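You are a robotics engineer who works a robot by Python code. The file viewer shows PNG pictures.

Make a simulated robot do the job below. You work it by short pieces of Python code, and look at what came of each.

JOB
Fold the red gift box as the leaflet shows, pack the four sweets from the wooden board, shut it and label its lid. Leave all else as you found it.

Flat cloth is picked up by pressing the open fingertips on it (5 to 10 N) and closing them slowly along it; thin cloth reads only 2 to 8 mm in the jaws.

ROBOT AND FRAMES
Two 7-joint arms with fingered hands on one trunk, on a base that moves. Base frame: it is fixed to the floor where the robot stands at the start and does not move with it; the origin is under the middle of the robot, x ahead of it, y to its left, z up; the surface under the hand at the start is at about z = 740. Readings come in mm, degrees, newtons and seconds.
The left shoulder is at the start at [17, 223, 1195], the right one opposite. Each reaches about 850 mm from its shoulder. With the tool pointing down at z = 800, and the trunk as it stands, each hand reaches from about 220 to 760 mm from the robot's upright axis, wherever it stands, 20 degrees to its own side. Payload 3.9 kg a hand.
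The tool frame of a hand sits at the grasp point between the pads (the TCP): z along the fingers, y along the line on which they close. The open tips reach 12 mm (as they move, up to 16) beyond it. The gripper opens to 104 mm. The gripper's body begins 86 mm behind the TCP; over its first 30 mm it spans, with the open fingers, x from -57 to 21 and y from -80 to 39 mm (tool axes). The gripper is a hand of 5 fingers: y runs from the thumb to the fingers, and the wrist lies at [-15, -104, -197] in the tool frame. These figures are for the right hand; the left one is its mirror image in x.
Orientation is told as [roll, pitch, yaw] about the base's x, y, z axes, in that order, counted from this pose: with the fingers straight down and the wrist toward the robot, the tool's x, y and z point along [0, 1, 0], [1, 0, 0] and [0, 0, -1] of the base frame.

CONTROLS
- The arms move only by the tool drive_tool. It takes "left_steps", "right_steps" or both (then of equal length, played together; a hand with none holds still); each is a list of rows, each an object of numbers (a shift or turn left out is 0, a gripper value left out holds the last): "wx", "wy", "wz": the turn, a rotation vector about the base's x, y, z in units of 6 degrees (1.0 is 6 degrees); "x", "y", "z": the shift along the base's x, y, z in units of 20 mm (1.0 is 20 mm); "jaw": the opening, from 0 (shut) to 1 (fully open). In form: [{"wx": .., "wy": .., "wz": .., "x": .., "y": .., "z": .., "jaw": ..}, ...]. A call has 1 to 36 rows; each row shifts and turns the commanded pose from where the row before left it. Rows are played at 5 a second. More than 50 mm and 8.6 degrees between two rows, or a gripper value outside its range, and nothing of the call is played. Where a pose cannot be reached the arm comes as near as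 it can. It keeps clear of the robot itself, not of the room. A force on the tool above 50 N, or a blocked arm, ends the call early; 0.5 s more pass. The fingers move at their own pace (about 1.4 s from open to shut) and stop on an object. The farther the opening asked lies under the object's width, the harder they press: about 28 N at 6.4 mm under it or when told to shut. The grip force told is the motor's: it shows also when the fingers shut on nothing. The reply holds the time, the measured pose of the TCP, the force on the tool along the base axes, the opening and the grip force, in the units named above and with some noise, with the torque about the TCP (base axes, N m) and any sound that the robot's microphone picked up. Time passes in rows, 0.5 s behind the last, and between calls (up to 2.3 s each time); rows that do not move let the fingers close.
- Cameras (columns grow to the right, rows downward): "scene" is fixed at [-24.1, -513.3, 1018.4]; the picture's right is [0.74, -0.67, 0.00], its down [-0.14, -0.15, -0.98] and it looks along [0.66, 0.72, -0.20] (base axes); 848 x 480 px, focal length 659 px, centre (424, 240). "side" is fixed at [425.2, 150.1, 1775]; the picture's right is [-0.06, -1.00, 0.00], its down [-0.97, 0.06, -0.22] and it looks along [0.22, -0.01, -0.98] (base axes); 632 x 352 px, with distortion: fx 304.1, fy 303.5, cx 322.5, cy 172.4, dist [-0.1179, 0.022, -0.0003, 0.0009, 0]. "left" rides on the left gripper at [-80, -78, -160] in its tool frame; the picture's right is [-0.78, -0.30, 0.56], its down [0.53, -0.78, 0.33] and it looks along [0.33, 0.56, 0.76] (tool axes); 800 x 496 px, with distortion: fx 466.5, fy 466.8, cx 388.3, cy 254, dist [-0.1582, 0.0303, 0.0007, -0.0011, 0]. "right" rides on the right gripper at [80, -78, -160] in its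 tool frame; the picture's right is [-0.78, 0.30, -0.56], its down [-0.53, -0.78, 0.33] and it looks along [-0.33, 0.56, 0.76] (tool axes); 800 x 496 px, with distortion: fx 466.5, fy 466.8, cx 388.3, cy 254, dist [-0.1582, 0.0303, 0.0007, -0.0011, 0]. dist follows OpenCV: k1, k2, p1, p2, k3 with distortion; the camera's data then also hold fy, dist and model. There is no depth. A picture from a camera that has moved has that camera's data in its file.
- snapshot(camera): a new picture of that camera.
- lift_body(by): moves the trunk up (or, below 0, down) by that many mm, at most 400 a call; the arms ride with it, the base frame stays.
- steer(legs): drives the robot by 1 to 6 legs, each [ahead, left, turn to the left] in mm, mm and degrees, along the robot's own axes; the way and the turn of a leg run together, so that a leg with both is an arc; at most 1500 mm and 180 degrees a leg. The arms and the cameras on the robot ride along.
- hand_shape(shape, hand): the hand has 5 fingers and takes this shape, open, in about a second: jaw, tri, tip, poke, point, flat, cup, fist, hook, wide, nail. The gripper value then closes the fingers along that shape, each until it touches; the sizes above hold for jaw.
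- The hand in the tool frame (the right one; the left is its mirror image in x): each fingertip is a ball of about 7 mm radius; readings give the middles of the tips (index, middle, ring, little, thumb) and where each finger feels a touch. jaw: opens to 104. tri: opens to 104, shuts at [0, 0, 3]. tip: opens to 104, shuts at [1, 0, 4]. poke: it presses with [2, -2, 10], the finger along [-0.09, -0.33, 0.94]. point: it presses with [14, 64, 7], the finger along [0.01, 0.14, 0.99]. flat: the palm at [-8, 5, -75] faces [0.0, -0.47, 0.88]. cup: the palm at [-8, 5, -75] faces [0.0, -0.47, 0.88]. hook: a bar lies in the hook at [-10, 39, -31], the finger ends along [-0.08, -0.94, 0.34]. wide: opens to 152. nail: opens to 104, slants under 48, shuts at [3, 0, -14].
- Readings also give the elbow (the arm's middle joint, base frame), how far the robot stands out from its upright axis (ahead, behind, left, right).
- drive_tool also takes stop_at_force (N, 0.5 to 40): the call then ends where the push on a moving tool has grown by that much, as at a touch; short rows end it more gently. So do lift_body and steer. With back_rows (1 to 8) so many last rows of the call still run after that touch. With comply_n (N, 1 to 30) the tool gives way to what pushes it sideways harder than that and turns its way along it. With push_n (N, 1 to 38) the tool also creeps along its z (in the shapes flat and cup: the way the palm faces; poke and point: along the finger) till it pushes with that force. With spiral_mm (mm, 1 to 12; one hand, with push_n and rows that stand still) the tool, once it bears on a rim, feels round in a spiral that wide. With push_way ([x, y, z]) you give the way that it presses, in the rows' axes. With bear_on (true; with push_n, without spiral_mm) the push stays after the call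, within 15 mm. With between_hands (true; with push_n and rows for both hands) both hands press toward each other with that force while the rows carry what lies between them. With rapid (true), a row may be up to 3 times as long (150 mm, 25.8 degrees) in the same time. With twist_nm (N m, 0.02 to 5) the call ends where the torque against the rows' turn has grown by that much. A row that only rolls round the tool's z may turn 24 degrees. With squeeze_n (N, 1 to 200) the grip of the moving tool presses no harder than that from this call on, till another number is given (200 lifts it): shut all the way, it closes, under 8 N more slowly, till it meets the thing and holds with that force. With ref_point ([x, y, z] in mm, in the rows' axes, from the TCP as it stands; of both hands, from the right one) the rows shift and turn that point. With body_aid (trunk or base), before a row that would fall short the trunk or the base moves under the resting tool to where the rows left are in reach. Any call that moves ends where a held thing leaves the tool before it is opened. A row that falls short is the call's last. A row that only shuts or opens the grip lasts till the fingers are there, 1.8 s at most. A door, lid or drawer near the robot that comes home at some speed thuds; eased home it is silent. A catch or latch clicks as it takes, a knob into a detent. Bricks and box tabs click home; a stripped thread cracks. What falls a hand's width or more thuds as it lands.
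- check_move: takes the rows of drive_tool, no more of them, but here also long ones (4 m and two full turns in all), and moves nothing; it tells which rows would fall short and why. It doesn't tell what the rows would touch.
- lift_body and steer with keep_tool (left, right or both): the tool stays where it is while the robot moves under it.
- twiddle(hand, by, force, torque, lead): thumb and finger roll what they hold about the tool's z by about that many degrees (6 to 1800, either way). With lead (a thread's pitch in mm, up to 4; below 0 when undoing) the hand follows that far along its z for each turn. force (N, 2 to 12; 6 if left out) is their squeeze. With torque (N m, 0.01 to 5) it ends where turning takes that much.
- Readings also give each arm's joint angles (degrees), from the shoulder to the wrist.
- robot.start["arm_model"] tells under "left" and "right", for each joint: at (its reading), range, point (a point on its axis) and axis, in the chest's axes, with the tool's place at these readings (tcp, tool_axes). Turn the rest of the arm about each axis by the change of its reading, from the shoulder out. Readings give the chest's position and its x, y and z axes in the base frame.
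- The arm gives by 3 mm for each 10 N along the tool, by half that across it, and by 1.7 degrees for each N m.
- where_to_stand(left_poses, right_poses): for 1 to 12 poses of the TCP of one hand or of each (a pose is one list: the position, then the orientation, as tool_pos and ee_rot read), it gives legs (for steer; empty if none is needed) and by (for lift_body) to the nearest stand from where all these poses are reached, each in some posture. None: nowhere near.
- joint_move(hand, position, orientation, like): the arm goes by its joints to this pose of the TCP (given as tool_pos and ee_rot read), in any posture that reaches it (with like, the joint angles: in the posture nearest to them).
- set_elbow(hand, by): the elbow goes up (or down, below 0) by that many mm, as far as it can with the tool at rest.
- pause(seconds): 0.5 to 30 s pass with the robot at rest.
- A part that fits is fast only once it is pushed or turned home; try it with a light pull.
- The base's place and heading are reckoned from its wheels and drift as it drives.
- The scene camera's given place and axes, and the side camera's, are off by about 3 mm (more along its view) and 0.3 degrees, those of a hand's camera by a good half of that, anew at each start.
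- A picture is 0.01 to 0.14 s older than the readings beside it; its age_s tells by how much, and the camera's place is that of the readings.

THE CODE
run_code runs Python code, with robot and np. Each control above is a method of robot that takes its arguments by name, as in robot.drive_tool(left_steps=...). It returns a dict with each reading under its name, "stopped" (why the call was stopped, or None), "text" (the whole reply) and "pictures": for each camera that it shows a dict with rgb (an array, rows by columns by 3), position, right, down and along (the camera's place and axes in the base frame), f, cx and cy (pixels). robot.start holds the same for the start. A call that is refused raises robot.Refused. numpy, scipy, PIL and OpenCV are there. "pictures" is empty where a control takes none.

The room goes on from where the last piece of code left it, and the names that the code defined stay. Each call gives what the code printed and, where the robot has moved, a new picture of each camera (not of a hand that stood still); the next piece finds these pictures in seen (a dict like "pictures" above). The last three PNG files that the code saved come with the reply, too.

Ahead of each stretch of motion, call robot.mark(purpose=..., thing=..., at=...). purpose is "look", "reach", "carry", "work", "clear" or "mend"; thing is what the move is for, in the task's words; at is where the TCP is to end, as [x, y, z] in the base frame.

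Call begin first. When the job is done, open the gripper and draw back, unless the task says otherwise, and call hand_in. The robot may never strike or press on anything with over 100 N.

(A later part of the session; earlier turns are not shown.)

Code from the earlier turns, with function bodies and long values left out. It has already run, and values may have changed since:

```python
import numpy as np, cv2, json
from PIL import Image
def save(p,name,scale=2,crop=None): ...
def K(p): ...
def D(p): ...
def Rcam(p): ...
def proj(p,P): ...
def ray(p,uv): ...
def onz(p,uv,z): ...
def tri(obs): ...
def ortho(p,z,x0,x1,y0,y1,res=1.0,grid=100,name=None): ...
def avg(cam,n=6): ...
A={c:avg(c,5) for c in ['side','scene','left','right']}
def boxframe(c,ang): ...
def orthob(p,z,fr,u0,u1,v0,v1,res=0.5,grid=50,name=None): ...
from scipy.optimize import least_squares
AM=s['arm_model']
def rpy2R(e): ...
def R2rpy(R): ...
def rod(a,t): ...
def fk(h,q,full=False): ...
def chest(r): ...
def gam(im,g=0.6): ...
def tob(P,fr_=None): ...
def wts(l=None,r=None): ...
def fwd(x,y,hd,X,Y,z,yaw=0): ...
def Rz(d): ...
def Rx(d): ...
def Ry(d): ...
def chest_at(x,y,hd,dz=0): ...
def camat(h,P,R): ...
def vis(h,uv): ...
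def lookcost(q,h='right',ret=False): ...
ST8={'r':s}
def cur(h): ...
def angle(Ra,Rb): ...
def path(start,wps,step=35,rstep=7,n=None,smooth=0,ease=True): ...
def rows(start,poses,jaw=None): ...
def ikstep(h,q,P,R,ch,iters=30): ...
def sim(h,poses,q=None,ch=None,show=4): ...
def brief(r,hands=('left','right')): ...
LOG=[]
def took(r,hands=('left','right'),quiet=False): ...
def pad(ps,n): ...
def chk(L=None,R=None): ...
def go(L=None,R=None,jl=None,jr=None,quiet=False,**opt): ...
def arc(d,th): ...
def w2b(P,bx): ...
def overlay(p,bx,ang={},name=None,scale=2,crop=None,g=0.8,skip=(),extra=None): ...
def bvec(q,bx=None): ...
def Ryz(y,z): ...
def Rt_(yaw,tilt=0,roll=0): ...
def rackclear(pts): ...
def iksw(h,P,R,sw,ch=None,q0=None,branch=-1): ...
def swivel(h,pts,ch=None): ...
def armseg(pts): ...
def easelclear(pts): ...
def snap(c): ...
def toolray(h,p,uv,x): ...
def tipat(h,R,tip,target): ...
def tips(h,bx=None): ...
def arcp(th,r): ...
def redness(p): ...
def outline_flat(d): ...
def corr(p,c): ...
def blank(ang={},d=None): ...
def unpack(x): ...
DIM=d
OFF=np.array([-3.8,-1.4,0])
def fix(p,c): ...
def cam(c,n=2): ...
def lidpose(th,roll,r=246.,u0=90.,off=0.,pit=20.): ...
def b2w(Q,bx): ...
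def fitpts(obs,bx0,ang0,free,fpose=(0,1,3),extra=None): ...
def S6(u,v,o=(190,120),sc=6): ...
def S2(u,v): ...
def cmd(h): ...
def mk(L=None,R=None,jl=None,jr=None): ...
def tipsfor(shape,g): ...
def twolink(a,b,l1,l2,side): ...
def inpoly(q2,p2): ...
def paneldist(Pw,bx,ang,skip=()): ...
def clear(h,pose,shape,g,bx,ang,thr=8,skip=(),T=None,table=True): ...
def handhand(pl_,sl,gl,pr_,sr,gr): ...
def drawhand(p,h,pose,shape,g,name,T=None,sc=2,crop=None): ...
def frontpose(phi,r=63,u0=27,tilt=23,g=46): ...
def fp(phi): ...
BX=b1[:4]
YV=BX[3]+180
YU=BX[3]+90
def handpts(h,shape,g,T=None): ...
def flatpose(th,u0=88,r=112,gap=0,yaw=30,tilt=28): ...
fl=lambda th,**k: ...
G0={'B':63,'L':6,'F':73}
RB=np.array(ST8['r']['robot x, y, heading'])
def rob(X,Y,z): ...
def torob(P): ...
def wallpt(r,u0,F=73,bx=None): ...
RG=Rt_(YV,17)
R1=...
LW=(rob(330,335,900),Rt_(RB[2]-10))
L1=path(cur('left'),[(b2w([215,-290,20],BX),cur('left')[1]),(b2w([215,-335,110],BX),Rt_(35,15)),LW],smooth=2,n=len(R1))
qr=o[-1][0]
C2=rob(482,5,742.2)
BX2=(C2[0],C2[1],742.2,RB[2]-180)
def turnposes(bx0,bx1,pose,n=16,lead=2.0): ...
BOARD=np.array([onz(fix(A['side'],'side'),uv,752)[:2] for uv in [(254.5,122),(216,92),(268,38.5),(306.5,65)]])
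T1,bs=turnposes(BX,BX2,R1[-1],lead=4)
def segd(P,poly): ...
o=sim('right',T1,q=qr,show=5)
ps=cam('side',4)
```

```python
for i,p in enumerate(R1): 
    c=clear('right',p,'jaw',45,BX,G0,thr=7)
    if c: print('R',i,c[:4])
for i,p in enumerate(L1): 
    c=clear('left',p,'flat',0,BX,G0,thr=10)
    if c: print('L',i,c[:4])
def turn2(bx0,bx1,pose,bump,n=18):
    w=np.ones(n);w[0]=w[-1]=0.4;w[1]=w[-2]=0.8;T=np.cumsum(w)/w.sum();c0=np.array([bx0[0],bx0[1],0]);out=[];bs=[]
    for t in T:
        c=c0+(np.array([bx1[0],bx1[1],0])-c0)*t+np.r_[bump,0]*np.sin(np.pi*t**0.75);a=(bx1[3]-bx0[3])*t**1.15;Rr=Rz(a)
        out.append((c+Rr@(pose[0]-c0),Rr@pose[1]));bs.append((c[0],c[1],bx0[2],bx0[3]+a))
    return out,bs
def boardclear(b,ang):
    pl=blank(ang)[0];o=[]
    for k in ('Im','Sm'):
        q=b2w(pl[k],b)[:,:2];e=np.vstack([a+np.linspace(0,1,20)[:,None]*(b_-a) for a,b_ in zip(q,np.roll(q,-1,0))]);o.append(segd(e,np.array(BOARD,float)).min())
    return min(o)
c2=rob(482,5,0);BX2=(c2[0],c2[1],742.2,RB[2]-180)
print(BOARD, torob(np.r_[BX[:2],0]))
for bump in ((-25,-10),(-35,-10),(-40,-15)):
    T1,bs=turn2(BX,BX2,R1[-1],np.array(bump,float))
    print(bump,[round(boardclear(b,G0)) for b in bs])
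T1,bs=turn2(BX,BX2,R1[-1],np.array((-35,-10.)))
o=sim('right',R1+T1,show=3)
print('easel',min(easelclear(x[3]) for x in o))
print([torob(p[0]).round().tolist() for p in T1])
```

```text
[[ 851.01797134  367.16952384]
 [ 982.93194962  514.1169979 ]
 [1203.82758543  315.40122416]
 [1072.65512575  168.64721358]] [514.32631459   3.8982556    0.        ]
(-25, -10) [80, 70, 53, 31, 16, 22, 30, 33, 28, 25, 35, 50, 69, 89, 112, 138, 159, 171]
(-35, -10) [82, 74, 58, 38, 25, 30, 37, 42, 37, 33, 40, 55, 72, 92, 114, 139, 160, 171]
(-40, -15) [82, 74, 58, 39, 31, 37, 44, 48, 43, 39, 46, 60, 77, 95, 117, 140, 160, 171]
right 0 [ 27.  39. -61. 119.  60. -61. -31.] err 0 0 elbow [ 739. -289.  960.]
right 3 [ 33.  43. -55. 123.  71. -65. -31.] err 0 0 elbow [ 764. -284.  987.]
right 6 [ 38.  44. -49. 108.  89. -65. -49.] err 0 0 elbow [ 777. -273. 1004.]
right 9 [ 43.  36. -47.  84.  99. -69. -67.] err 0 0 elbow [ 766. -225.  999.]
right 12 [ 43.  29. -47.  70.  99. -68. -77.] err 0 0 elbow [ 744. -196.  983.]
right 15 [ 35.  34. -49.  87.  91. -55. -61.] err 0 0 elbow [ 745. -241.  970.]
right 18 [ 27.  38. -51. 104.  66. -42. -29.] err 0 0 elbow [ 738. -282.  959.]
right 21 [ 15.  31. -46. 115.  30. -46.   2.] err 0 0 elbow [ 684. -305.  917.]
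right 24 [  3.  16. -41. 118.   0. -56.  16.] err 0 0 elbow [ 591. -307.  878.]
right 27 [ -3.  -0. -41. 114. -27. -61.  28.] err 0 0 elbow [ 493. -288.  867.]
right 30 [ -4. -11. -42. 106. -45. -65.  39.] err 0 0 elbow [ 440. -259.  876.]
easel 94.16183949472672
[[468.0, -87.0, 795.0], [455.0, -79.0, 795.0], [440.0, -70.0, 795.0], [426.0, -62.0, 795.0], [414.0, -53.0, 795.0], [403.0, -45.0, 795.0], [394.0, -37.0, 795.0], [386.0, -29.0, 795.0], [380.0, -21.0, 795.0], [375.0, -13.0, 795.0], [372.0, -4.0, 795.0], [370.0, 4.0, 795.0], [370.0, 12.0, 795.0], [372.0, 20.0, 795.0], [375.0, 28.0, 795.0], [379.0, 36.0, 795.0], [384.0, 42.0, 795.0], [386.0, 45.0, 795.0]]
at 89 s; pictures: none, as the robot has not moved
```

```python
def blockclear(pts):
    s=armseg(pts);d=np.stack([np.maximum(np.maximum(450-s[:,0],s[:,0]-625),0),np.maximum(np.maximum(-255-s[:,1],s[:,1]+100),0),np.maximum(s[:,2]-828,0)],1)
    return np.linalg.norm(d,axis=1).min()
ch=chest(ST8['r'])
for u0 in (40,0,-35):
    g=(wallpt(55,u0),RG)
    Rr_=path(R1[7],[(g[0]+[8,-8,60],RG),g],step=25)
    T1,bs=turn2(BX,BX2,g,np.array((-35,-10.)))
    o=sim('right',R1[:8]+Rr_,show=0);q=o[-1][0]
    sw0=swivel('right',fk('right',q,True)[2])
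    print('u0',u0,'q',q.round(),'err',round(o[-1][1]),'sw',round(sw0),'easel',round(min(easelclear(x[3]) for x in o)))
    for ds in (0,15,30):
        q1,c=iksw('right',g[0],g[1],sw0+ds,q0=q)
        o2=sim('right',T1,q=q1,show=0)
        print('   ds',ds,'q1',q1.round(),'el0',o2[0][3][3].round(),'easel',round(min(easelclear(x[3]) for x in o2)),'block',round(min(blockclear(x[3]) for x in o2)),'err',round(max(x[1] for x in o2)),'qend',o2[-1][0].round(),'elb',o2[-1][3][3].round())
print(AM['right']['range'])
for l in LOG: print(l.get('time'),l['right_tool_pos'],l['right_ee_rot'],l['right_elbow'],round(swivel('right',fk('right',np.array(l['right_joint angles']),True)[2])),round(swivel('left',fk('left',np.array(l['left_joint angles']),True)[2])))
```

```text
u0 40 q [ 43.  29. -47.  70.  99. -68. -77.] err 0 sw 55 easel 94
   ds 0 q1 [ 43.  29. -47.  70.  99. -68. -77.] el0 [ 744. -205.  980.] easel 128 block 47 err 0 qend [ -4. -11. -41. 106. -45. -65.  39.] elb [ 440. -259.  876.]
   ds 15 q1 [ 51.  33. -64.  70. 112. -60. -80.] el0 [ 771. -202. 1015.] easel 84 block 42 err 0 qend [  6.  -1. -52. 106. -39. -75.  51.] elb [ 513. -242.  870.]
   ds 30 q1 [ 60.  36. -82.  70. 128. -52. -85.] el0 [ 791. -191. 1054.] easel 79 block 50 err 0 qend [ 15.   5. -61. 106. -33. -82.  60.] elb [ 565. -220.  878.]
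u0 0 q [ 49.  23. -47.  56. 100. -72. -83.] err 0 sw 52 easel 94
   ds 0 q1 [ 49.  23. -47.  56. 100. -72. -83.] el0 [ 736. -164.  991.] easel 129 block 48 err 0 qend [ -5.  -5. -39. 111. -40. -65.  38.] elb [ 467. -280.  870.]
   ds 15 q1 [ 55.  27. -63.  56. 114. -65. -86.] el0 [ 759. -164. 1020.] easel 82 block 43 err 0 qend [  6.   6. -51. 111. -34. -75.  52.] elb [ 547. -263.  870.]
   ds 30 q1 [ 62.  29. -80.  56. 129. -58. -90.] el0 [ 776. -157. 1052.] easel 92 block 42 err 26 qend [   4.    5.  -49.  111.  145.   74. -130.] elb [ 536. -266.  869.]
u0 -35 q [ 55.  16. -47.  39. 101. -75. -91.] err 0 sw 50 easel 94
   ds 0 q1 [ 55.  16. -47.  39. 101. -75. -91.] el0 [ 725. -123. 1009.] easel 126 block 50 err 0 qend [ -5.   1. -37. 116. -35. -66.  37.] elb [ 494. -298.  868.]
   ds 15 q1 [ 59.  19. -62.  39. 115. -70. -93.] el0 [ 742. -124. 1030.] easel 80 block 53 err 0 qend [  6.  12. -50. 116. -30. -75.  53.] elb [ 578. -283.  874.]
   ds 30 q1 [ 64.  20. -78.  39. 130. -65. -96.] el0 [ 755. -120. 1053.] easel 95 block 49 err 24 qend [  -1.    6.  -42.  115.  147.   70. -136.] elb [ 528. -294.  868.]
[[-66.0, 170.0], [-23.0, 147.0], [-147.0, 147.0], [2.0, 144.0], [-164.0, 164.0], [-115.0, 115.0], [-172.0, 172.0]]
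1.4 [494.2, -45.2, 955.9] [0.4, -0.1, -3.2] [303.9, -337.6, 1088.8] 70 59
2.7 [495.6, -44.3, 953.8] [0.4, -0.1, -3.2] [303.9, -337.6, 1088.8] 70 82
5.7 [623.1, 212.6, 955.0] [0.2, 0.0, 53.1] [767.1, -107.1, 1088.0] 70 82
10.8 [1029.8, -353.0, 1110.5] [44.0, 41.5, 9.9] [767.1, -486.0, 1223.9] 77 82
11.7 [1029.6, -353.1, 1110.6] [43.9, 41.7, 9.8] [767.1, -486.0, 1223.9] 77 82
17.4 [739.5, 70.5, 1109.9] [0.2, -29.9, 105.1] [807.5, -384.5, 1111.2] 66 82
21.9 [710.1, 158.7, 795.5] [-0.2, -15.2, 145.9] [752.7, -200.3, 990.9] 55 47
23.2 [690.1, 128.6, 748.5] [-0.2, -6.0, 145.7] [757.4, -222.5, 981.8] 60 48
24.6 [690.3, 128.5, 748.9] [-0.3, -6.0, 145.7] [756.2, -224.0, 983.4] 60 48
28.5 [674.2, 140.2, 736.3] [-0.3, -5.9, 145.6] [742.4, -212.4, 978.0] 59 48
31.7 [666.6, 145.3, 768.5] [-0.3, -5.9, 145.6] [751.0, -213.0, 986.4] 58 48
35.6 [642.1, 168.4, 740.6] [0.3, 0.0, 144.9] [733.2, -177.9, 975.2] 57 18
36.5 [642.0, 168.4, 740.6] [0.3, 0.0, 144.9] [733.2, -177.9, 975.2] 57 18
37.7 [643.1, 169.6, 736.5] [0.3, -0.2, 144.9] [731.0, -176.6, 975.2] 57 18
44.7 [644.8, 169.4, 737.5] [0.1, -0.4, 144.8] [731.9, -176.1, 976.8] 57 30
45.5 [642.6, 171.4, 737.2] [0.0, -0.8, 144.8] [729.5, -176.2, 977.1] 57 29
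49.4 [642.4, 170.6, 736.5] [0.0, -0.8, 144.8] [729.0, -175.0, 974.2] 56 21
51.6 [642.7, 170.3, 736.8] [0.0, -0.8, 145.0] [728.3, -180.3, 976.1] 57 35
55.2 [680.9, 142.3, 748.6] [-0.2, -23.2, 144.6] [730.5, -222.5, 958.1] 52 24
56.2 [681.5, 143.4, 749.1] [-0.2, -23.1, 144.6] [728.6, -218.4, 957.5] 52 24
58.6 [691.4, 139.9, 748.5] [0.4, -23.2, 144.4] [730.8, -222.4, 957.8] 52 17
63.7 [675.2, 167.9, 755.0] [0.0, -22.8, 145.2] [723.6, -193.8, 964.4] 50 24
65.1 [674.8, 167.6, 754.6] [0.0, -22.9, 145.3] [723.4, -194.5, 961.0] 50 24
67.7 [631.7, 201.3, 797.5] [-0.1, -12.3, 144.8] [732.7, -172.4, 984.6] 53 24
70.1 [589.0, 232.7, 786.5] [-0.2, -21.2, 145.1] [701.3, -149.3, 964.6] 46 24
72.3 [642.6, 191.3, 839.7] [0.3, -12.3, 144.9] [747.8, -180.7, 993.4] 52 24
75.8 [489.8, 23.5, 782.1] [0.1, 0.2, 147.8] [742.0, -282.0, 960.5] 57 90
76.7 [490.0, 23.7, 782.1] [0.1, 0.2, 147.8] [742.0, -282.0, 960.5] 57 89
77.6 [489.9, 23.6, 782.0] [0.1, 0.2, 147.8] [742.0, -282.0, 960.5] 57 89
79.1 [490.4, 22.7, 754.6] [0.0, -0.2, 147.8] [730.2, -287.7, 954.7] 57 89
80.5 [489.3, 24.2, 753.7] [-0.1, -1.5, 147.7] [733.6, -288.7, 951.8] 57 89
84.8 [489.6, 24.3, 754.2] [-0.3, -1.5, 147.7] [730.7, -291.1, 955.9] 57 84
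87.0 [489.7, 24.4, 753.9] [-0.5, -1.6, 147.6] [730.7, -291.1, 955.9] 57 81
89.5 [490.8, 24.4, 754.2] [-0.2, -1.4, 147.7] [731.9, -289.8, 950.6] 57 85
at 89 s; pictures: none, as the robot has not moved
```

```python
Pl,Rl=cur('left');Pr,Rr0=cur('right')
for dz in (0,35,70): print(dz,clear('left',(Pl+[0,0,dz],Rl),'flat',0,BX,G0,thr=30)[:3])
print(tips('left'))
ch2=chest_at(RB[0],RB[1],RB[2],70);print(ch2[0],ch[0])
for u0 in (40,20):
    g=(wallpt(55,u0),RG)
    Rr_=path((Pr+[0,0,70],Rr0),[(np.array([545,49,856.]),Rt_(YV,6)),(g[0]+[0,-30,68],Rt_(YV,14)),(g[0]+[6,-5,45],RG),g],step=28,smooth=1)
    T1,bs=turn2(BX,BX2,g,np.array((-35,-10.)))
    q0,_,_,_=ikstep('right',ST8['r']['right_joint angles'],Pr+[0,0,70],Rr0,ch2)
    o=sim('right',Rr_+T1,q=q0,ch=ch2,show=4)
    print('easel',round(min(easelclear(x[3]) for x in o)),'block',round(min(blockclear(x[3]) for x in o)))
    for i,p in enumerate(Rr_): 
        c=clear('right',p,'jaw',45,BX,G0,thr=7)
        if c: print('R',i,c[:4])
```

```text
0 []
35 []
70 [(20, 'f0', 'L'), (23, 'f0', 'Wp'), (28, 'f1', 'L')]
[[  99.4 -170.8   63.8]
 [  77.3 -178.1   65.2]
 [  67.9 -200.2   65.7]
 [  68.9 -233.5   66.3]
 [ 151.6 -182.4   67.5]]
[ 299.61919108 -187.82554287 1265.        ] [ 300.7 -194.7 1195.9]
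right 0 [ 27.  40. -61. 116.  62. -58. -35.] err 0 0 elbow [ 740. -290. 1031.]
right 4 [ 34.  42. -55. 102.  86. -58. -55.] err 0 0 elbow [ 761. -273. 1055.]
right 8 [ 41.  33. -50.  75. 100. -66. -77.] err 0 0 elbow [ 751. -215. 1053.]
right 12 [ 39.  26. -50.  62. 101. -63. -86.] err 0 0 elbow [ 724. -191. 1034.]
right 16 [ 27.  34. -53.  89.  83. -39. -55.] err 0 0 elbow [ 724. -267. 1018.]
right 20 [  9.  28. -45. 104.  32. -36.  -8.] err 0 0 elbow [ 656. -313.  973.]
right 24 [ -8.   4. -32. 107.  -9. -43.   9.] err 0 0 elbow [ 499. -319.  939.]
right 28 [-15. -19. -27.  98. -49. -41.  31.] err 0 0 elbow [ 373. -272.  966.]
right 29 [-14. -21. -28.  96. -53. -43.  35.] err 0 0 elbow [ 370. -266.  967.]
easel 118 block 114
right 0 [ 27.  40. -61. 116.  62. -58. -35.] err 0 0 elbow [ 739. -290. 1031.]
right 4 [ 34.  41. -55. 103.  85. -59. -54.] err 0 0 elbow [ 760. -272. 1054.]
right 8 [ 42.  33. -50.  77.  98. -66. -74.] err 0 0 elbow [ 755. -213. 1058.]
right 12 [ 44.  21. -49.  50. 102. -68. -93.] err 0 0 elbow [ 718. -157. 1044.]
right 16 [ 32.  31. -51.  79.  92. -47. -68.] err 0 0 elbow [ 724. -237. 1021.]
right 20 [ 18.  33. -50.  99.  49. -32. -19.] err 0 0 elbow [ 699. -295.  997.]
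right 24 [ -3.  14. -34. 107.   4. -42.   6.] err 0 0 elbow [ 560. -324.  943.]
right 28 [-14. -13. -26. 103. -36. -41.  22.] err 0 0 elbow [ 402. -292.  954.]
right 30 [-15. -19. -26.  99. -49. -42.  32.] err 0 0 elbow [ 376. -275.  965.]
easel 118 block 114
at 89 s; pictures: none, as the robot has not moved
```

```python
robot.mark(purpose='clear',thing='red gift box',at=[490,24,824])
r=took(robot.lift_body(by=70));print(r['chest position'],r['trunk travel left (down, up)'])
g=(wallpt(55,30),RG)
R1=path(cmd('right'),[(np.array([545,49,856.]),Rt_(YV,6)),(g[0]+[0,-30,68],Rt_(YV,14)),(g[0]+[6,-5,45],RG),g],step=28,smooth=1)
Pl,Rl=cur('left');LW=(rob(345,335,930),Rt_(RB[2]-25))
L1=path(cmd('left'),[(Pl+[-50,-8,12],Rl),(np.array([232,256,875.]),Rt_(22,12)),LW],n=len(R1),smooth=1)
o=sim('left',L1);print('rack',min(rackclear(x[3]) for x in o))
o=sim('right',R1);print('easel',min(easelclear(x[3]) for x in o))
for i,p in enumerate(L1): 
    c=clear('left',p,'flat',0,BX,G0,thr=25)
    if c: print('L',i,c[:4])
chk(L1,R1)
overlay(cam('side',3),BX,G0,'a.png',scale=6,crop=(190,120,390,320));
```

```text
t 90.9 stopped None
  left [325.0, 259.8, 809.3] [0.2, -27.1, 12.6] F [-0.2, -0.2, 0.3] gap 0.0 gf 0.0 q [1.0, 62.0, -44.0, 102.0, -19.0, 8.0, 63.0]
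  right [490.8, 23.2, 814.2] [-0.1, -0.2, 147.8] F [0.4, 0.4, 0.3] gap 54.2 gf 0.1 q [27.0, 38.0, -65.0, 113.0, 58.0, -57.0, -33.0]
  > stops so far: 1
[296.6, -199.4, 1266.5] [-381.0, 11.0]
left 0 [ -2.  62. -41. 102. -18.  10.  62.] err 0 0 elbow [ -98.  120. 1104.]
left 4 [-16.  74. -30. 112. -12.   4.  63.] err 0 0 elbow [-132.  120. 1169.]
left 8 [ 10.  89. -51. 123.  32. -14.  38.] err 0 0 elbow [-129.  150. 1250.]
left 11 [ 17.  89. -46. 124.  57. -32.  24.] err 0 0 elbow [-127.  153. 1251.]
rack 103.23666963852656
right 0 [ 28.  39. -64. 113.  62. -57. -35.] err 0 0 elbow [ 739. -287. 1035.]
right 4 [ 35.  41. -57.  99.  87. -58. -56.] err 0 0 elbow [ 760. -272. 1060.]
right 8 [ 43.  31. -52.  70. 101. -66. -78.] err 0 0 elbow [ 747. -206. 1062.]
right 11 [ 43.  21. -51.  49. 104. -67. -93.] err 0 0 elbow [ 716. -165. 1048.]
easel 121.6837275527385
check: every row is in reach
left fingertips at the last pose, as now bent (base frame): [[312.0, 339.0, 956.0], [310.0, 362.0, 952.0], [290.0, 377.0, 956.0], [261.0, 385.0, 968.0], [294.0, 294.0, 979.0]]
right fingertips at the last pose, as now bent (base frame): [[628.0, 194.0, 801.0], [637.0, 209.0, 802.0], [646.0, 222.0, 806.0], [656.0, 234.0, 818.0], [688.0, 164.0, 782.0]]
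at 91 s; pictures: scene, right, left, side, a.png
```

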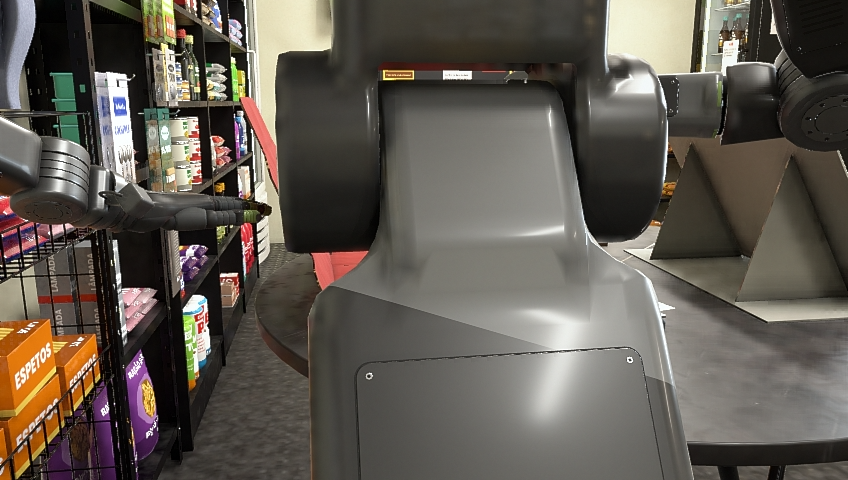

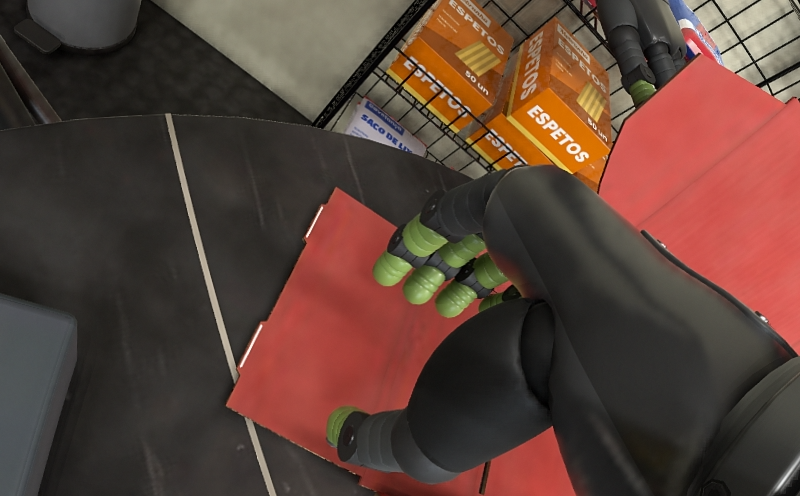

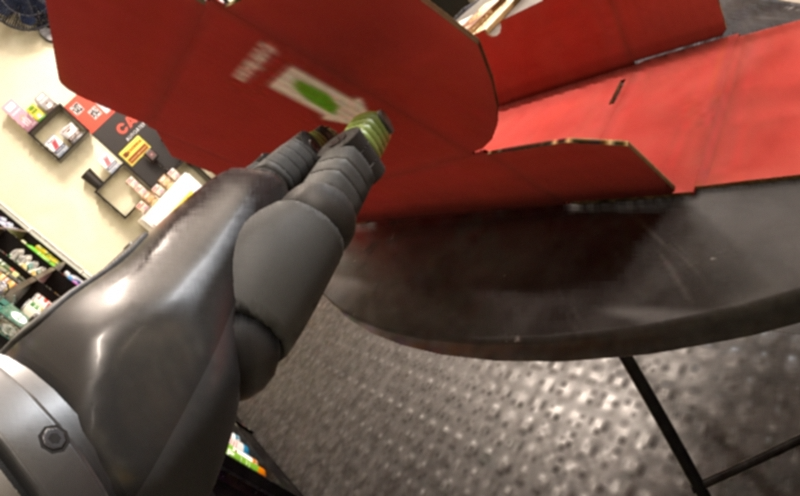

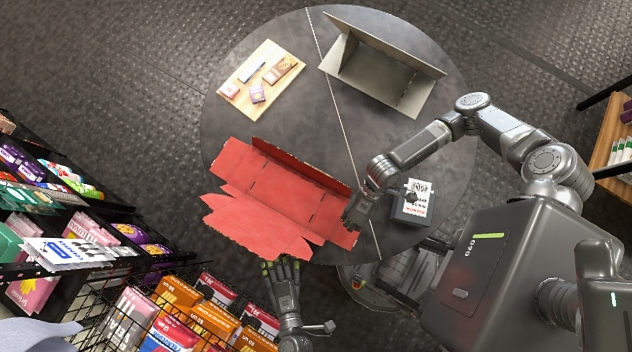

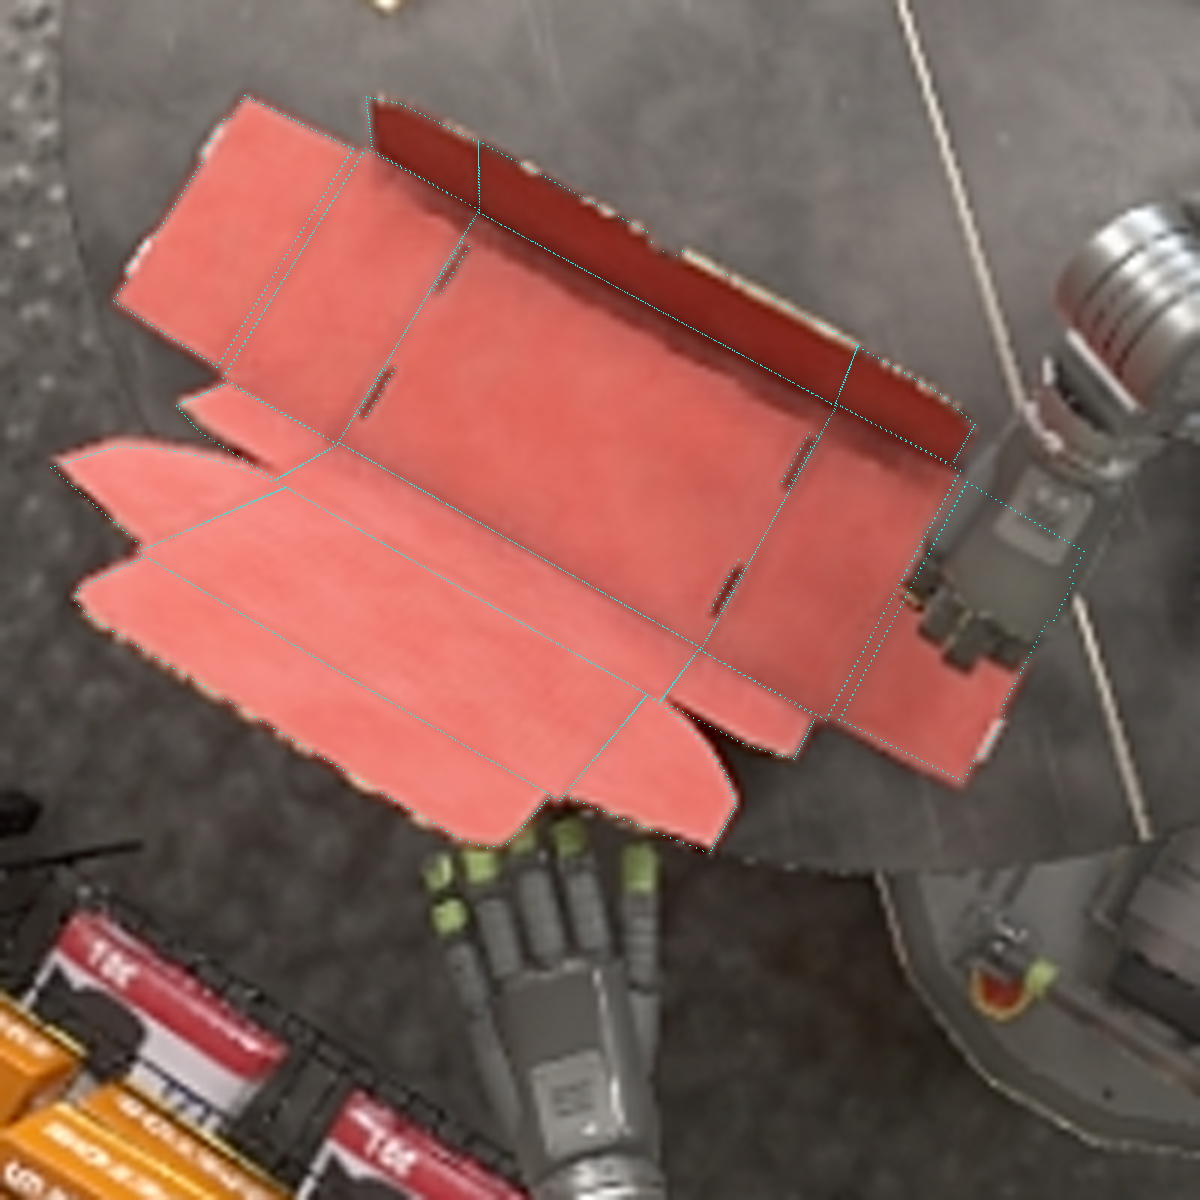

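```python
LW=(rob(330,335,900),Rt_(RB[2]-35))
L1=path(cmd('left'),[(Pl+[-50,-8,10],Rl),(np.array([232,258,860.]),Rt_(18,13)),LW],n=len(R1),smooth=1)
T1,bs=turn2(BX,BX2,g,np.array((-35,-10.)))
print([clear('left',LW,'jaw',70,b,G0,thr=45)[:1] for b in bs])
o=sim('left',L1);print('rack',min(rackclear(x[3]) for x in o))
bad=[clear('left',p,'flat',0,BX,G0,thr=12) for p in L1];print(bad)
if not any(bad) and min(rackclear(x[3]) for x in o)>95:
    robot.mark(purpose='reach',thing='front wall of the red gift box',at=g[0].round().tolist())
    r=go(L1,R1,jr=0.42)
    print(tips('right'),r['right_elbow'],r['left_elbow'])
```

```text
[[], [], [], [], [], [(45, 'f0', 'Wp')], [(41, 'f0', 'Wp')], [], [], [], [], [], [], [], [], [], [], []]
left 0 [ -2.  62. -41. 102. -18.  10.  62.] err 0 0 elbow [ -97.  120. 1103.]
left 4 [-14.  73. -32. 109. -14.   7.  62.] err 0 0 elbow [-129.  119. 1159.]
left 8 [  55.   88. -101.  119.   43.   -7.   22.] err 0 0 elbow [-123.  158. 1245.]
left 11 [ 64.  88. -99. 120.  67. -24.   4.] err 0 0 elbow [-124.  158. 1252.]
rack 99.56026080468314
[[], [], [], [], [], [], [], [], [], [], [], []]
t 94.9 stopped None
  left [217.7, 285.6, 902.0] [0.1, -0.2, 21.6] F [-0.6, 0.1, 0.0] gap 0.0 gf 0.0 q [48.0, 89.0, -82.0, 121.0, 66.0, -24.0, 5.0]
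  right [659.6, 181.5, 794.3] [-0.1, -16.9, 147.9] F [-0.8, 0.1, 0.3] gap 44.1 gf 0.0 q [42.0, 21.0, -49.0, 50.0, 101.0, -68.0, -92.0]
  > left joints allow a turn about the tool's z of: [0.0, 0.0]
  > right joints allow a turn about the tool's z of: [230.0, -30.0]
  > stops so far: 1
[[ 36.4  66.2  56.2]
 [ 19.7  65.2  56.8]
 [  3.   66.9  59.8]
 [-11.9  67.   73. ]
 [ 29.9 121.1  40.5]] [713.2, -165.1, 1043.0] [-129.3, 155.3, 1252.0]
at 95 s; pictures: scene, right, left, side
```

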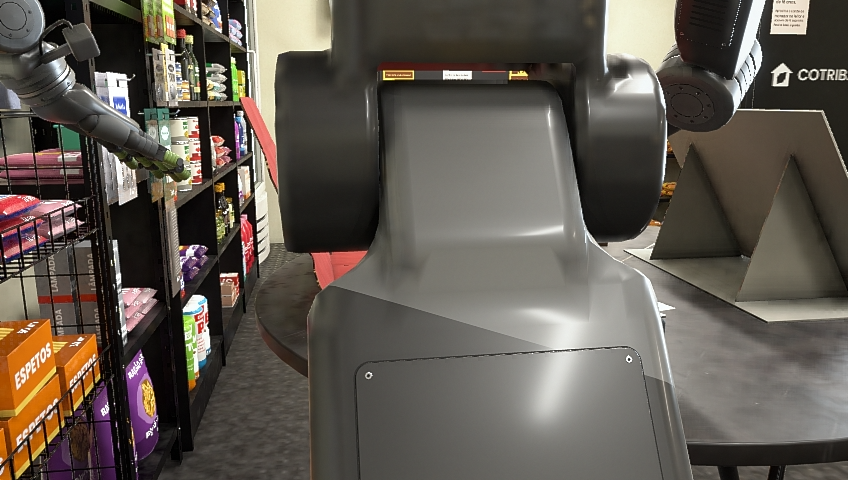

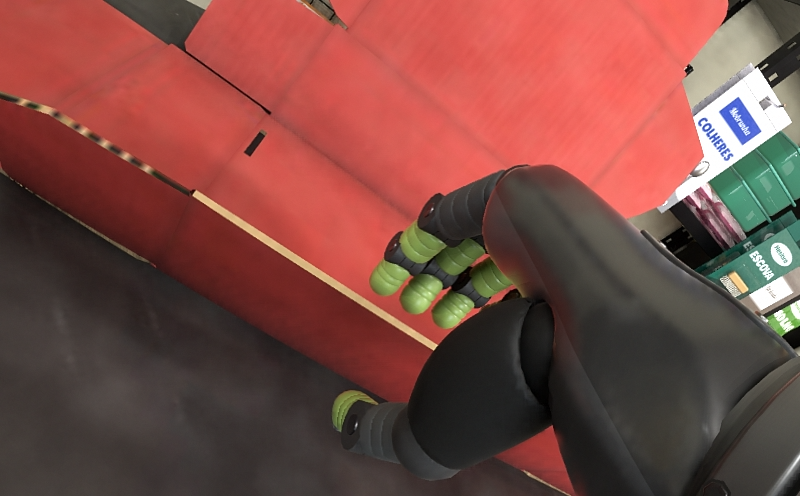

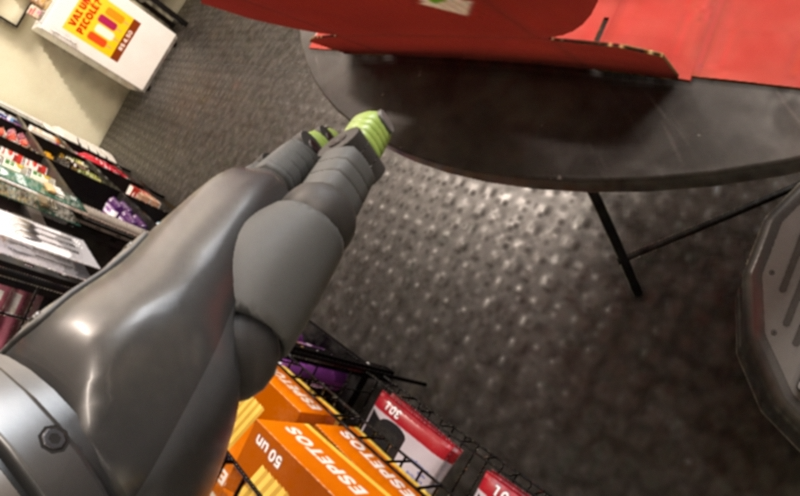

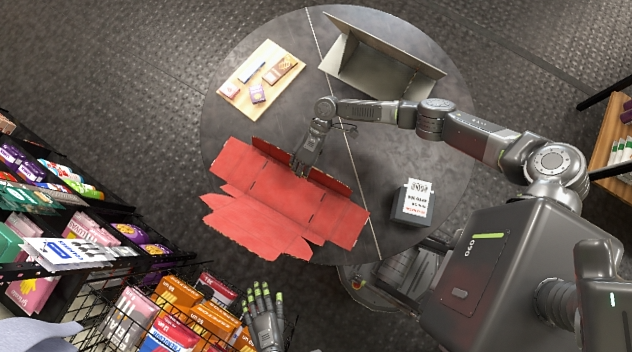

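```python
r=took(robot.hand_shape(shape='jaw',hand='left'),['left'],quiet=True)
robot.mark(purpose='reach',thing='front wall of the red gift box',at=g[0].round().tolist())
r=go(None,[cmd('right')],jr=0.0,squeeze_n=20)
print(r.get('right_touch'))
T1,bs=turn2(BX,BX2,cur('right'),np.array((-35,-10.)))
chk(None,T1)
o=sim('right',T1,show=0);print('block',min(blockclear(x[3]) for x in o))
if r['right_finger_force']>8 and min(blockclear(x[3]) for x in o)>95:
    robot.mark(purpose='carry',thing='red gift box',at=T1[-1][0].round().tolist())
    r=go(None,T1);print(r['right_elbow'])
    overlay(cam('side',3),BX2,G0,'a.png',scale=5,crop=(180,100,400,330));
```

```text
t 98.8 stopped None
  right [658.1, 181.2, 795.2] [-0.2, -16.8, 148.2] F [0.1, -0.6, -0.8] gap 0.0 gf 20.2 q [42.0, 21.0, -49.0, 51.0, 101.0, -68.0, -92.0]
  > left_mean force: [0.07, -0.04, -0.02]
  > right_mean force: [0.0, 0.02, 0.02]
  > right_touch: [[8.4, -1.1, 4.3], [-10.9, -1.4, 3.1], [-27.4, -2.6, 1.7], -, [1.0, -4.1, 1.3]]
  > right joints allow a turn about the tool's z of: [230.0, -30.0]
  > stops so far: 1
[[8.4, -1.1, 4.3], [-10.9, -1.4, 3.1], [-27.4, -2.6, 1.7], None, [1.0, -4.1, 1.3]]
check: every row is in reach
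right fingertips at the last pose, as now bent (base frame): [[499.0, 179.0, 793.0], [514.0, 169.0, 794.0], [526.0, 157.0, 795.0], [536.0, 146.0, 807.0], [497.0, 165.0, 791.0]]
block 113.12126503472761
t 103.9 stopped None
  right [501.0, 171.1, 796.6] [0.0, -16.9, 56.5] F [0.0, -0.3, 0.8] gap 0.0 gf 19.9 q [1.0, -1.0, -47.0, 96.0, -42.0, -61.0, 56.0]
  > right_touch: [[8.6, -1.0, 4.0], [-11.8, -2.1, 3.4], [-27.5, -3.0, -0.9], -, [-0.2, -3.4, 2.5]]
  > right joints allow a turn about the tool's z of: [0.0, -280.0]
  > stops so far: 1
[502.2, -266.1, 937.7]
at 105 s; pictures: scene, right, left, side, a.png
```

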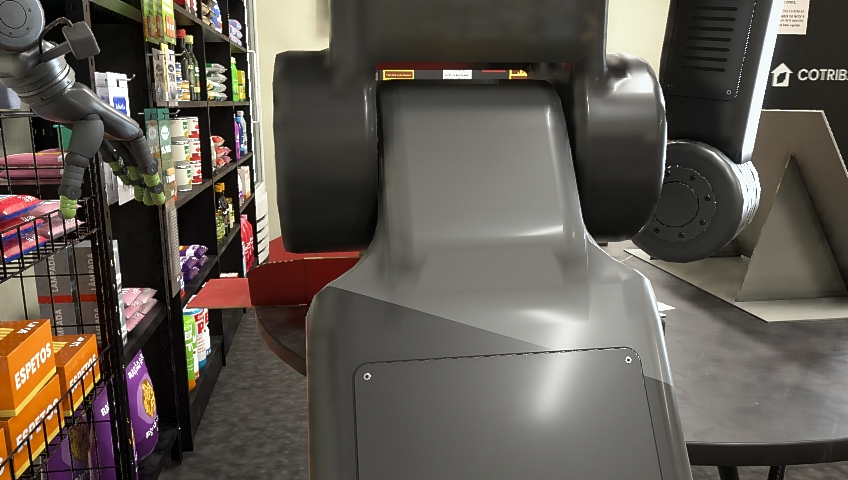

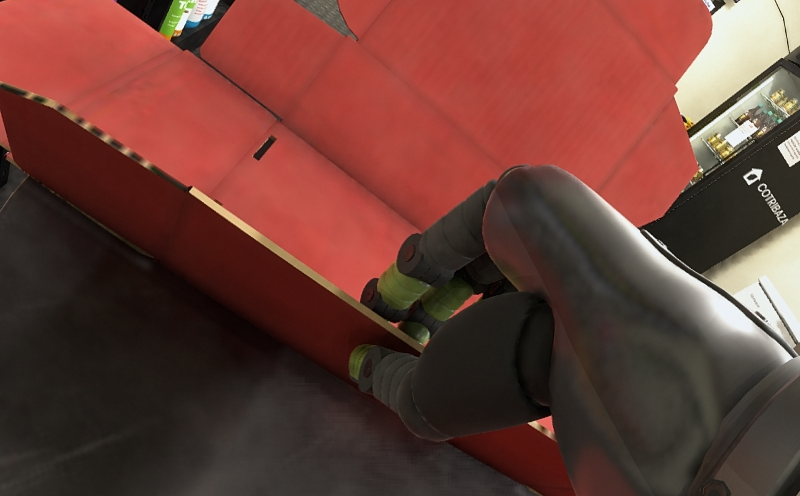

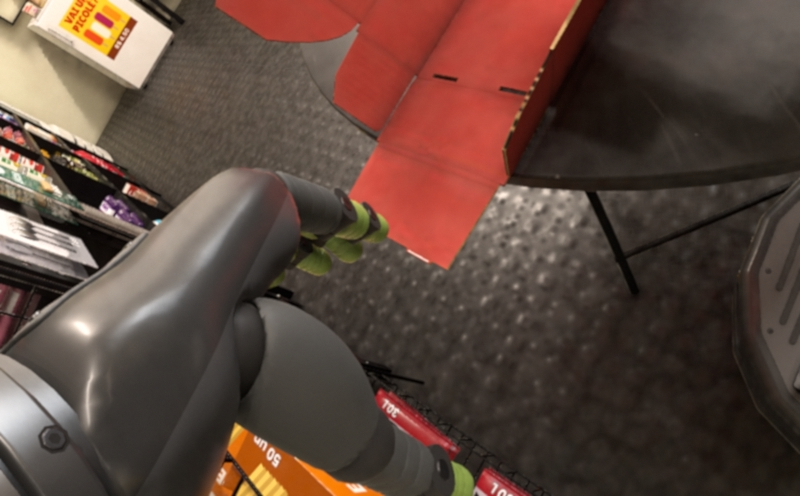

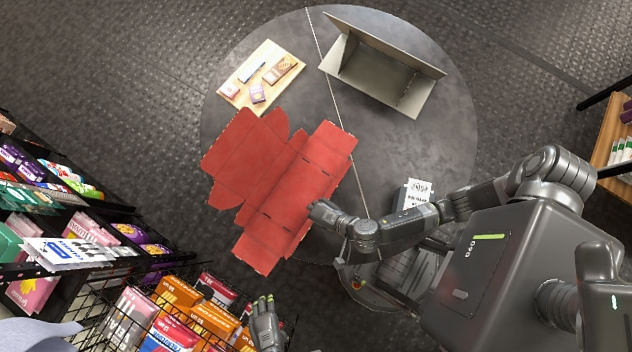

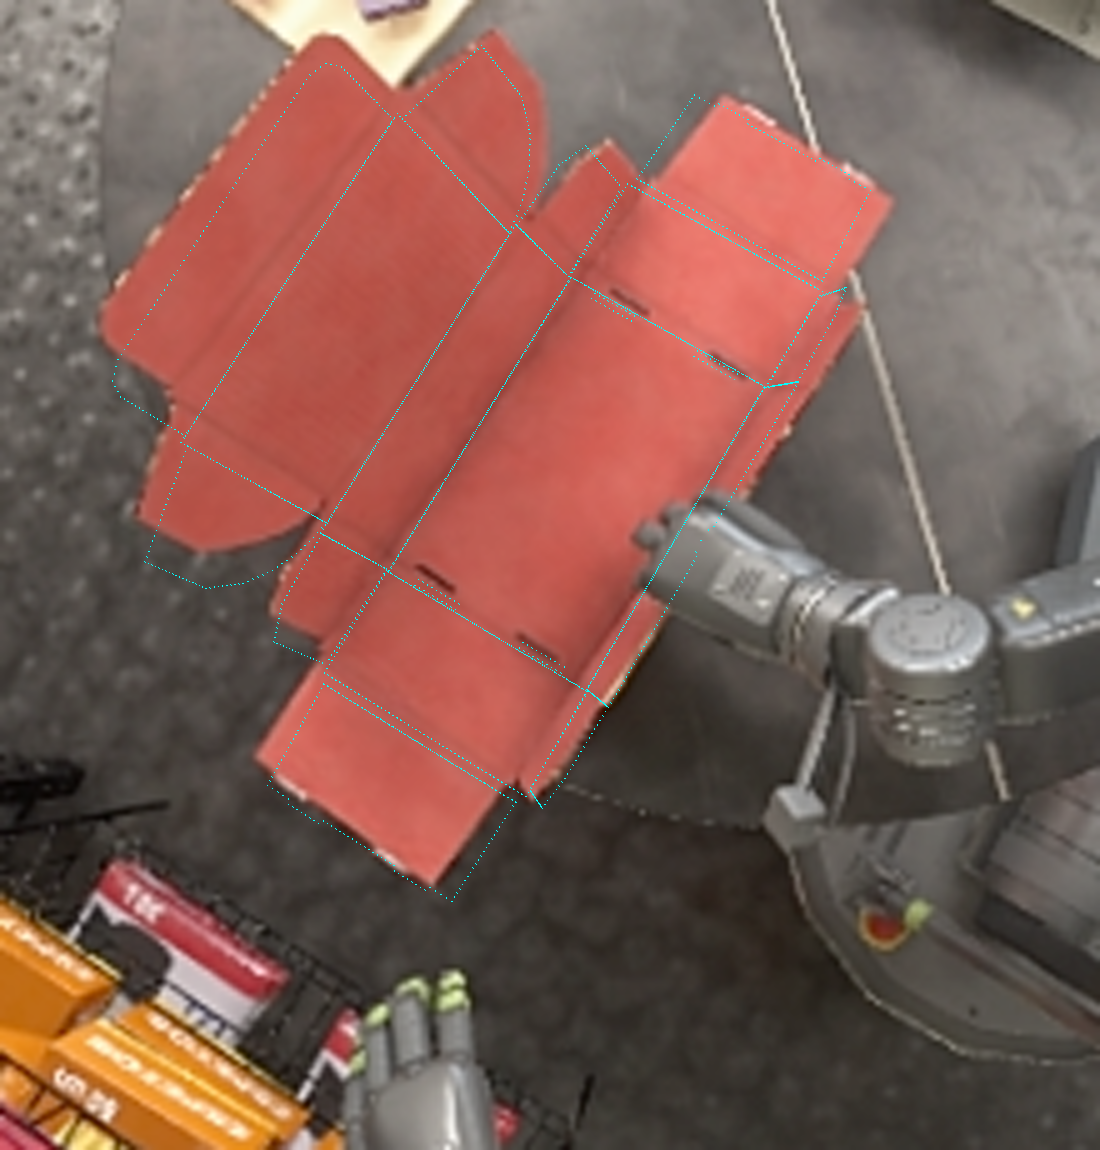

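```python
from scipy.ndimage import map_coordinates,gaussian_filter
def redness(p):
    a=p['rgb'].astype(float);return gaussian_filter((a[...,0]-0.5*(a[...,1]+a[...,2]))/(a.sum(2)/3+25),0.6)
def edgesamples(ang,skip=(),ds=8):
    pl=blank(ang)[0];S=[]
    for k,q in pl.items():
        if k.startswith('slot') or k in skip: continue
        for i in range(len(q)):
            j=(i+1)%len(q);L_=np.linalg.norm(q[i]-q[j])
            if L_<9: continue
            n=int(L_/ds)
            for f in (np.arange(n)+0.5)/max(n,1): S.append((k,i,j,f))
    return S
def spts(S,pl,bx,df=0): return b2w(np.array([pl[k][i]+(pl[k][j]-pl[k][i])*(f+df) for k,i,j,f in S]),bx)
def silh(p,pl,bx,sc=3):
    H,W=p['rgb'].shape[:2];m=np.zeros((H*sc,W*sc),np.uint8)
    for k,q in pl.items():
        if k.startswith('slot'): continue
        e=b2w(np.vstack([a+np.linspace(0,1,8,endpoint=False)[:,None]*(b-a) for a,b in zip(q,np.roll(q,-1,0))]),bx)
        uv=proj(p,e);ok=(np.abs(uv)<3000).all(1)&((e-p['position'])@p['along']>20)
        if ok.sum()>2: cv2.fillPoly(m,[np.round((uv[ok]+0.5)*sc-0.5).astype(np.int32)],1)
    return m
def handmask(p,sc=3,grow=6):
    H,W=p['rgb'].shape[:2];m=np.zeros((H*sc,W*sc),np.uint8);r=ST8['r']
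    for h in ('left','right'):
        sh=r[h+'_shape'];P,Rr,N=handpts(h,sh if sh in('flat','jaw','tip','nail','tri') else 'jaw',r[h+'_finger_gap'],None if sh=='flat' else r[h+'_fingertips']);c=cur(h);Pw=c[0]+P@c[1].T
        pts=fk(h,np.array(r[h+'_joint angles']),True)[2];cp,cR=chest(r);a=armseg(cp+pts@cR.T);Pw=np.vstack([Pw,a]);Rr=np.r_[Rr,np.full(len(a),55)]
        for w,r_,uv in zip(Pw,Rr,proj(p,Pw)):
            z=(w-p['position'])@p['along']
            if z>40 and np.abs(uv).max()<3000: cv2.circle(m,(int(uv[0]*sc),int(uv[1]*sc)),int(sc*(r_+grow)*p['f']/z),1,-1)
    return m
def autofit(ps,bx0,ang0,free,fpose=(0,1,3),skip=(),rng=(12,7,4,3),wts_=None):
    b=np.array(list(bx0)+[0,0][:6-len(bx0)],float);a=dict(ang0);fp=list(fpose);Rm=[redness(p) for p in ps];HM=[handmask(p) for p in ps]
    x00=np.r_[b[fp],[a.get(k,0.) for k in free]]
    for mm in rng:
        S=edgesamples(a,skip);pl=blank(a)[0];X=spts(S,pl,b);X2=spts(S,pl,b,0.01);obs=[]
        for p,rm,hm in zip(ps,Rm,HM):
            H,W=rm.shape;m=silh(p,pl,b);uv=proj(p,X);t=proj(p,X2)-uv;t/=np.linalg.norm(t,axis=1)[:,None]+1e-9;nn=np.c_[t[:,1],-t[:,0]];z=(X-p['position'])@p['along'];I=[];U=[];N=[];Wt=[]
            for i in range(len(S)):
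                if z[i]<60 or not(6<uv[i,0]<W-7 and 6<uv[i,1]<H-7): continue
                k=p['f']/z[i];d=max(1.3,3*k);g_=lambda M,q:M[int(np.clip((q[1]+.5)*3,0,H*3-1)),int(np.clip((q[0]+.5)*3,0,W*3-1))]
                if g_(hm,uv[i]): continue
                i1,i2=g_(m,uv[i]+nn[i]*d),g_(m,uv[i]-nn[i]*d)
                if i1==i2: continue
                n=nn[i]*(1 if i2 else -1);R_=max(1.5,mm*k)+1;s=np.arange(-R_,R_+.01,0.25);q=uv[i]+s[:,None]*n;v=map_coordinates(rm,[q[:,1],q[:,0]],order=1,mode='nearest');gr=v[:-4]-v[4:];j=gr.argmax()
                if gr[j]<0.06 or v[max(j-4,0)]<0.3: continue
                I.append(i);U.append(uv[i]+s[j+2]*n);N.append(n);Wt.append(min(1,1/k)**0.7)
            if I: obs.append((p,np.array(I),np.array(U),np.array(N),np.array(Wt)))
        def un(x):
            bb=b.copy();bb[fp]=x[:len(fp)];aa=dict(a);aa.update(zip(free,x[len(fp):]));return bb,aa
        def f(x):
            bb,aa=un(x);Y=spts(S,blank(aa)[0],bb)
            return np.r_[np.concatenate([((proj(p,Y[I])-U)*N).sum(1)*Wt for p,I,U,N,Wt in obs]),0.03*(x-x00)]
        o=least_squares(f,np.r_[b[fp],[a.get(k,0.) for k in free]],loss='cauchy',f_scale=0.7);b,a=un(o.x)
    sd=np.sqrt(np.diag(np.linalg.pinv(o.jac.T@o.jac)))
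    print('pose',b.round(1),{k:round(float(a[k]),1) for k in free},'sd',sd.round(1),'n',[len(x[1]) for x in obs],'med',np.median(np.abs(o.fun)).round(2))
    return tuple(b),a
PS=[cam('side',4),cam('left'),cam('right')]
b_,a_=autofit(PS,(580,230,742.2,-126.3),dict(G0,B=60),['F','B','L'])
b_,a_=autofit(PS,b_,a_,['F','B','L','K'],fpose=(0,1,2,3,4,5),rng=(5,3,3))
overlay(PS[0],b_,a_,'a.png',scale=5,crop=(180,100,400,330));overlay(PS[1],b_,a_,'b.png',scale=2,crop=(200,0,700,300));overlay(PS[2],b_,a_,'c.png',scale=2);
```

```text
pose [ 580.5  227.2  742.2 -127.     0.     0. ] {'F': 68.2, 'B': 61.6, 'L': 0.4} sd [0.3 0.2 0.1 0.7 1.  1.4] n [234, 106, 88] med 0.64
pose [ 5.785e+02  2.255e+02  7.447e+02 -1.268e+02  9.000e-01 -3.000e-01] {'F': 69.2, 'B': 61.2, 'L': 1.1, 'K': 1.4} sd [0.7 0.7 1.  0.1 0.3 0.2 0.8 1.3 2.1 2.1] n [235, 105, 85] med 0.5
at 108 s; pictures: a.png, b.png, c.png
```

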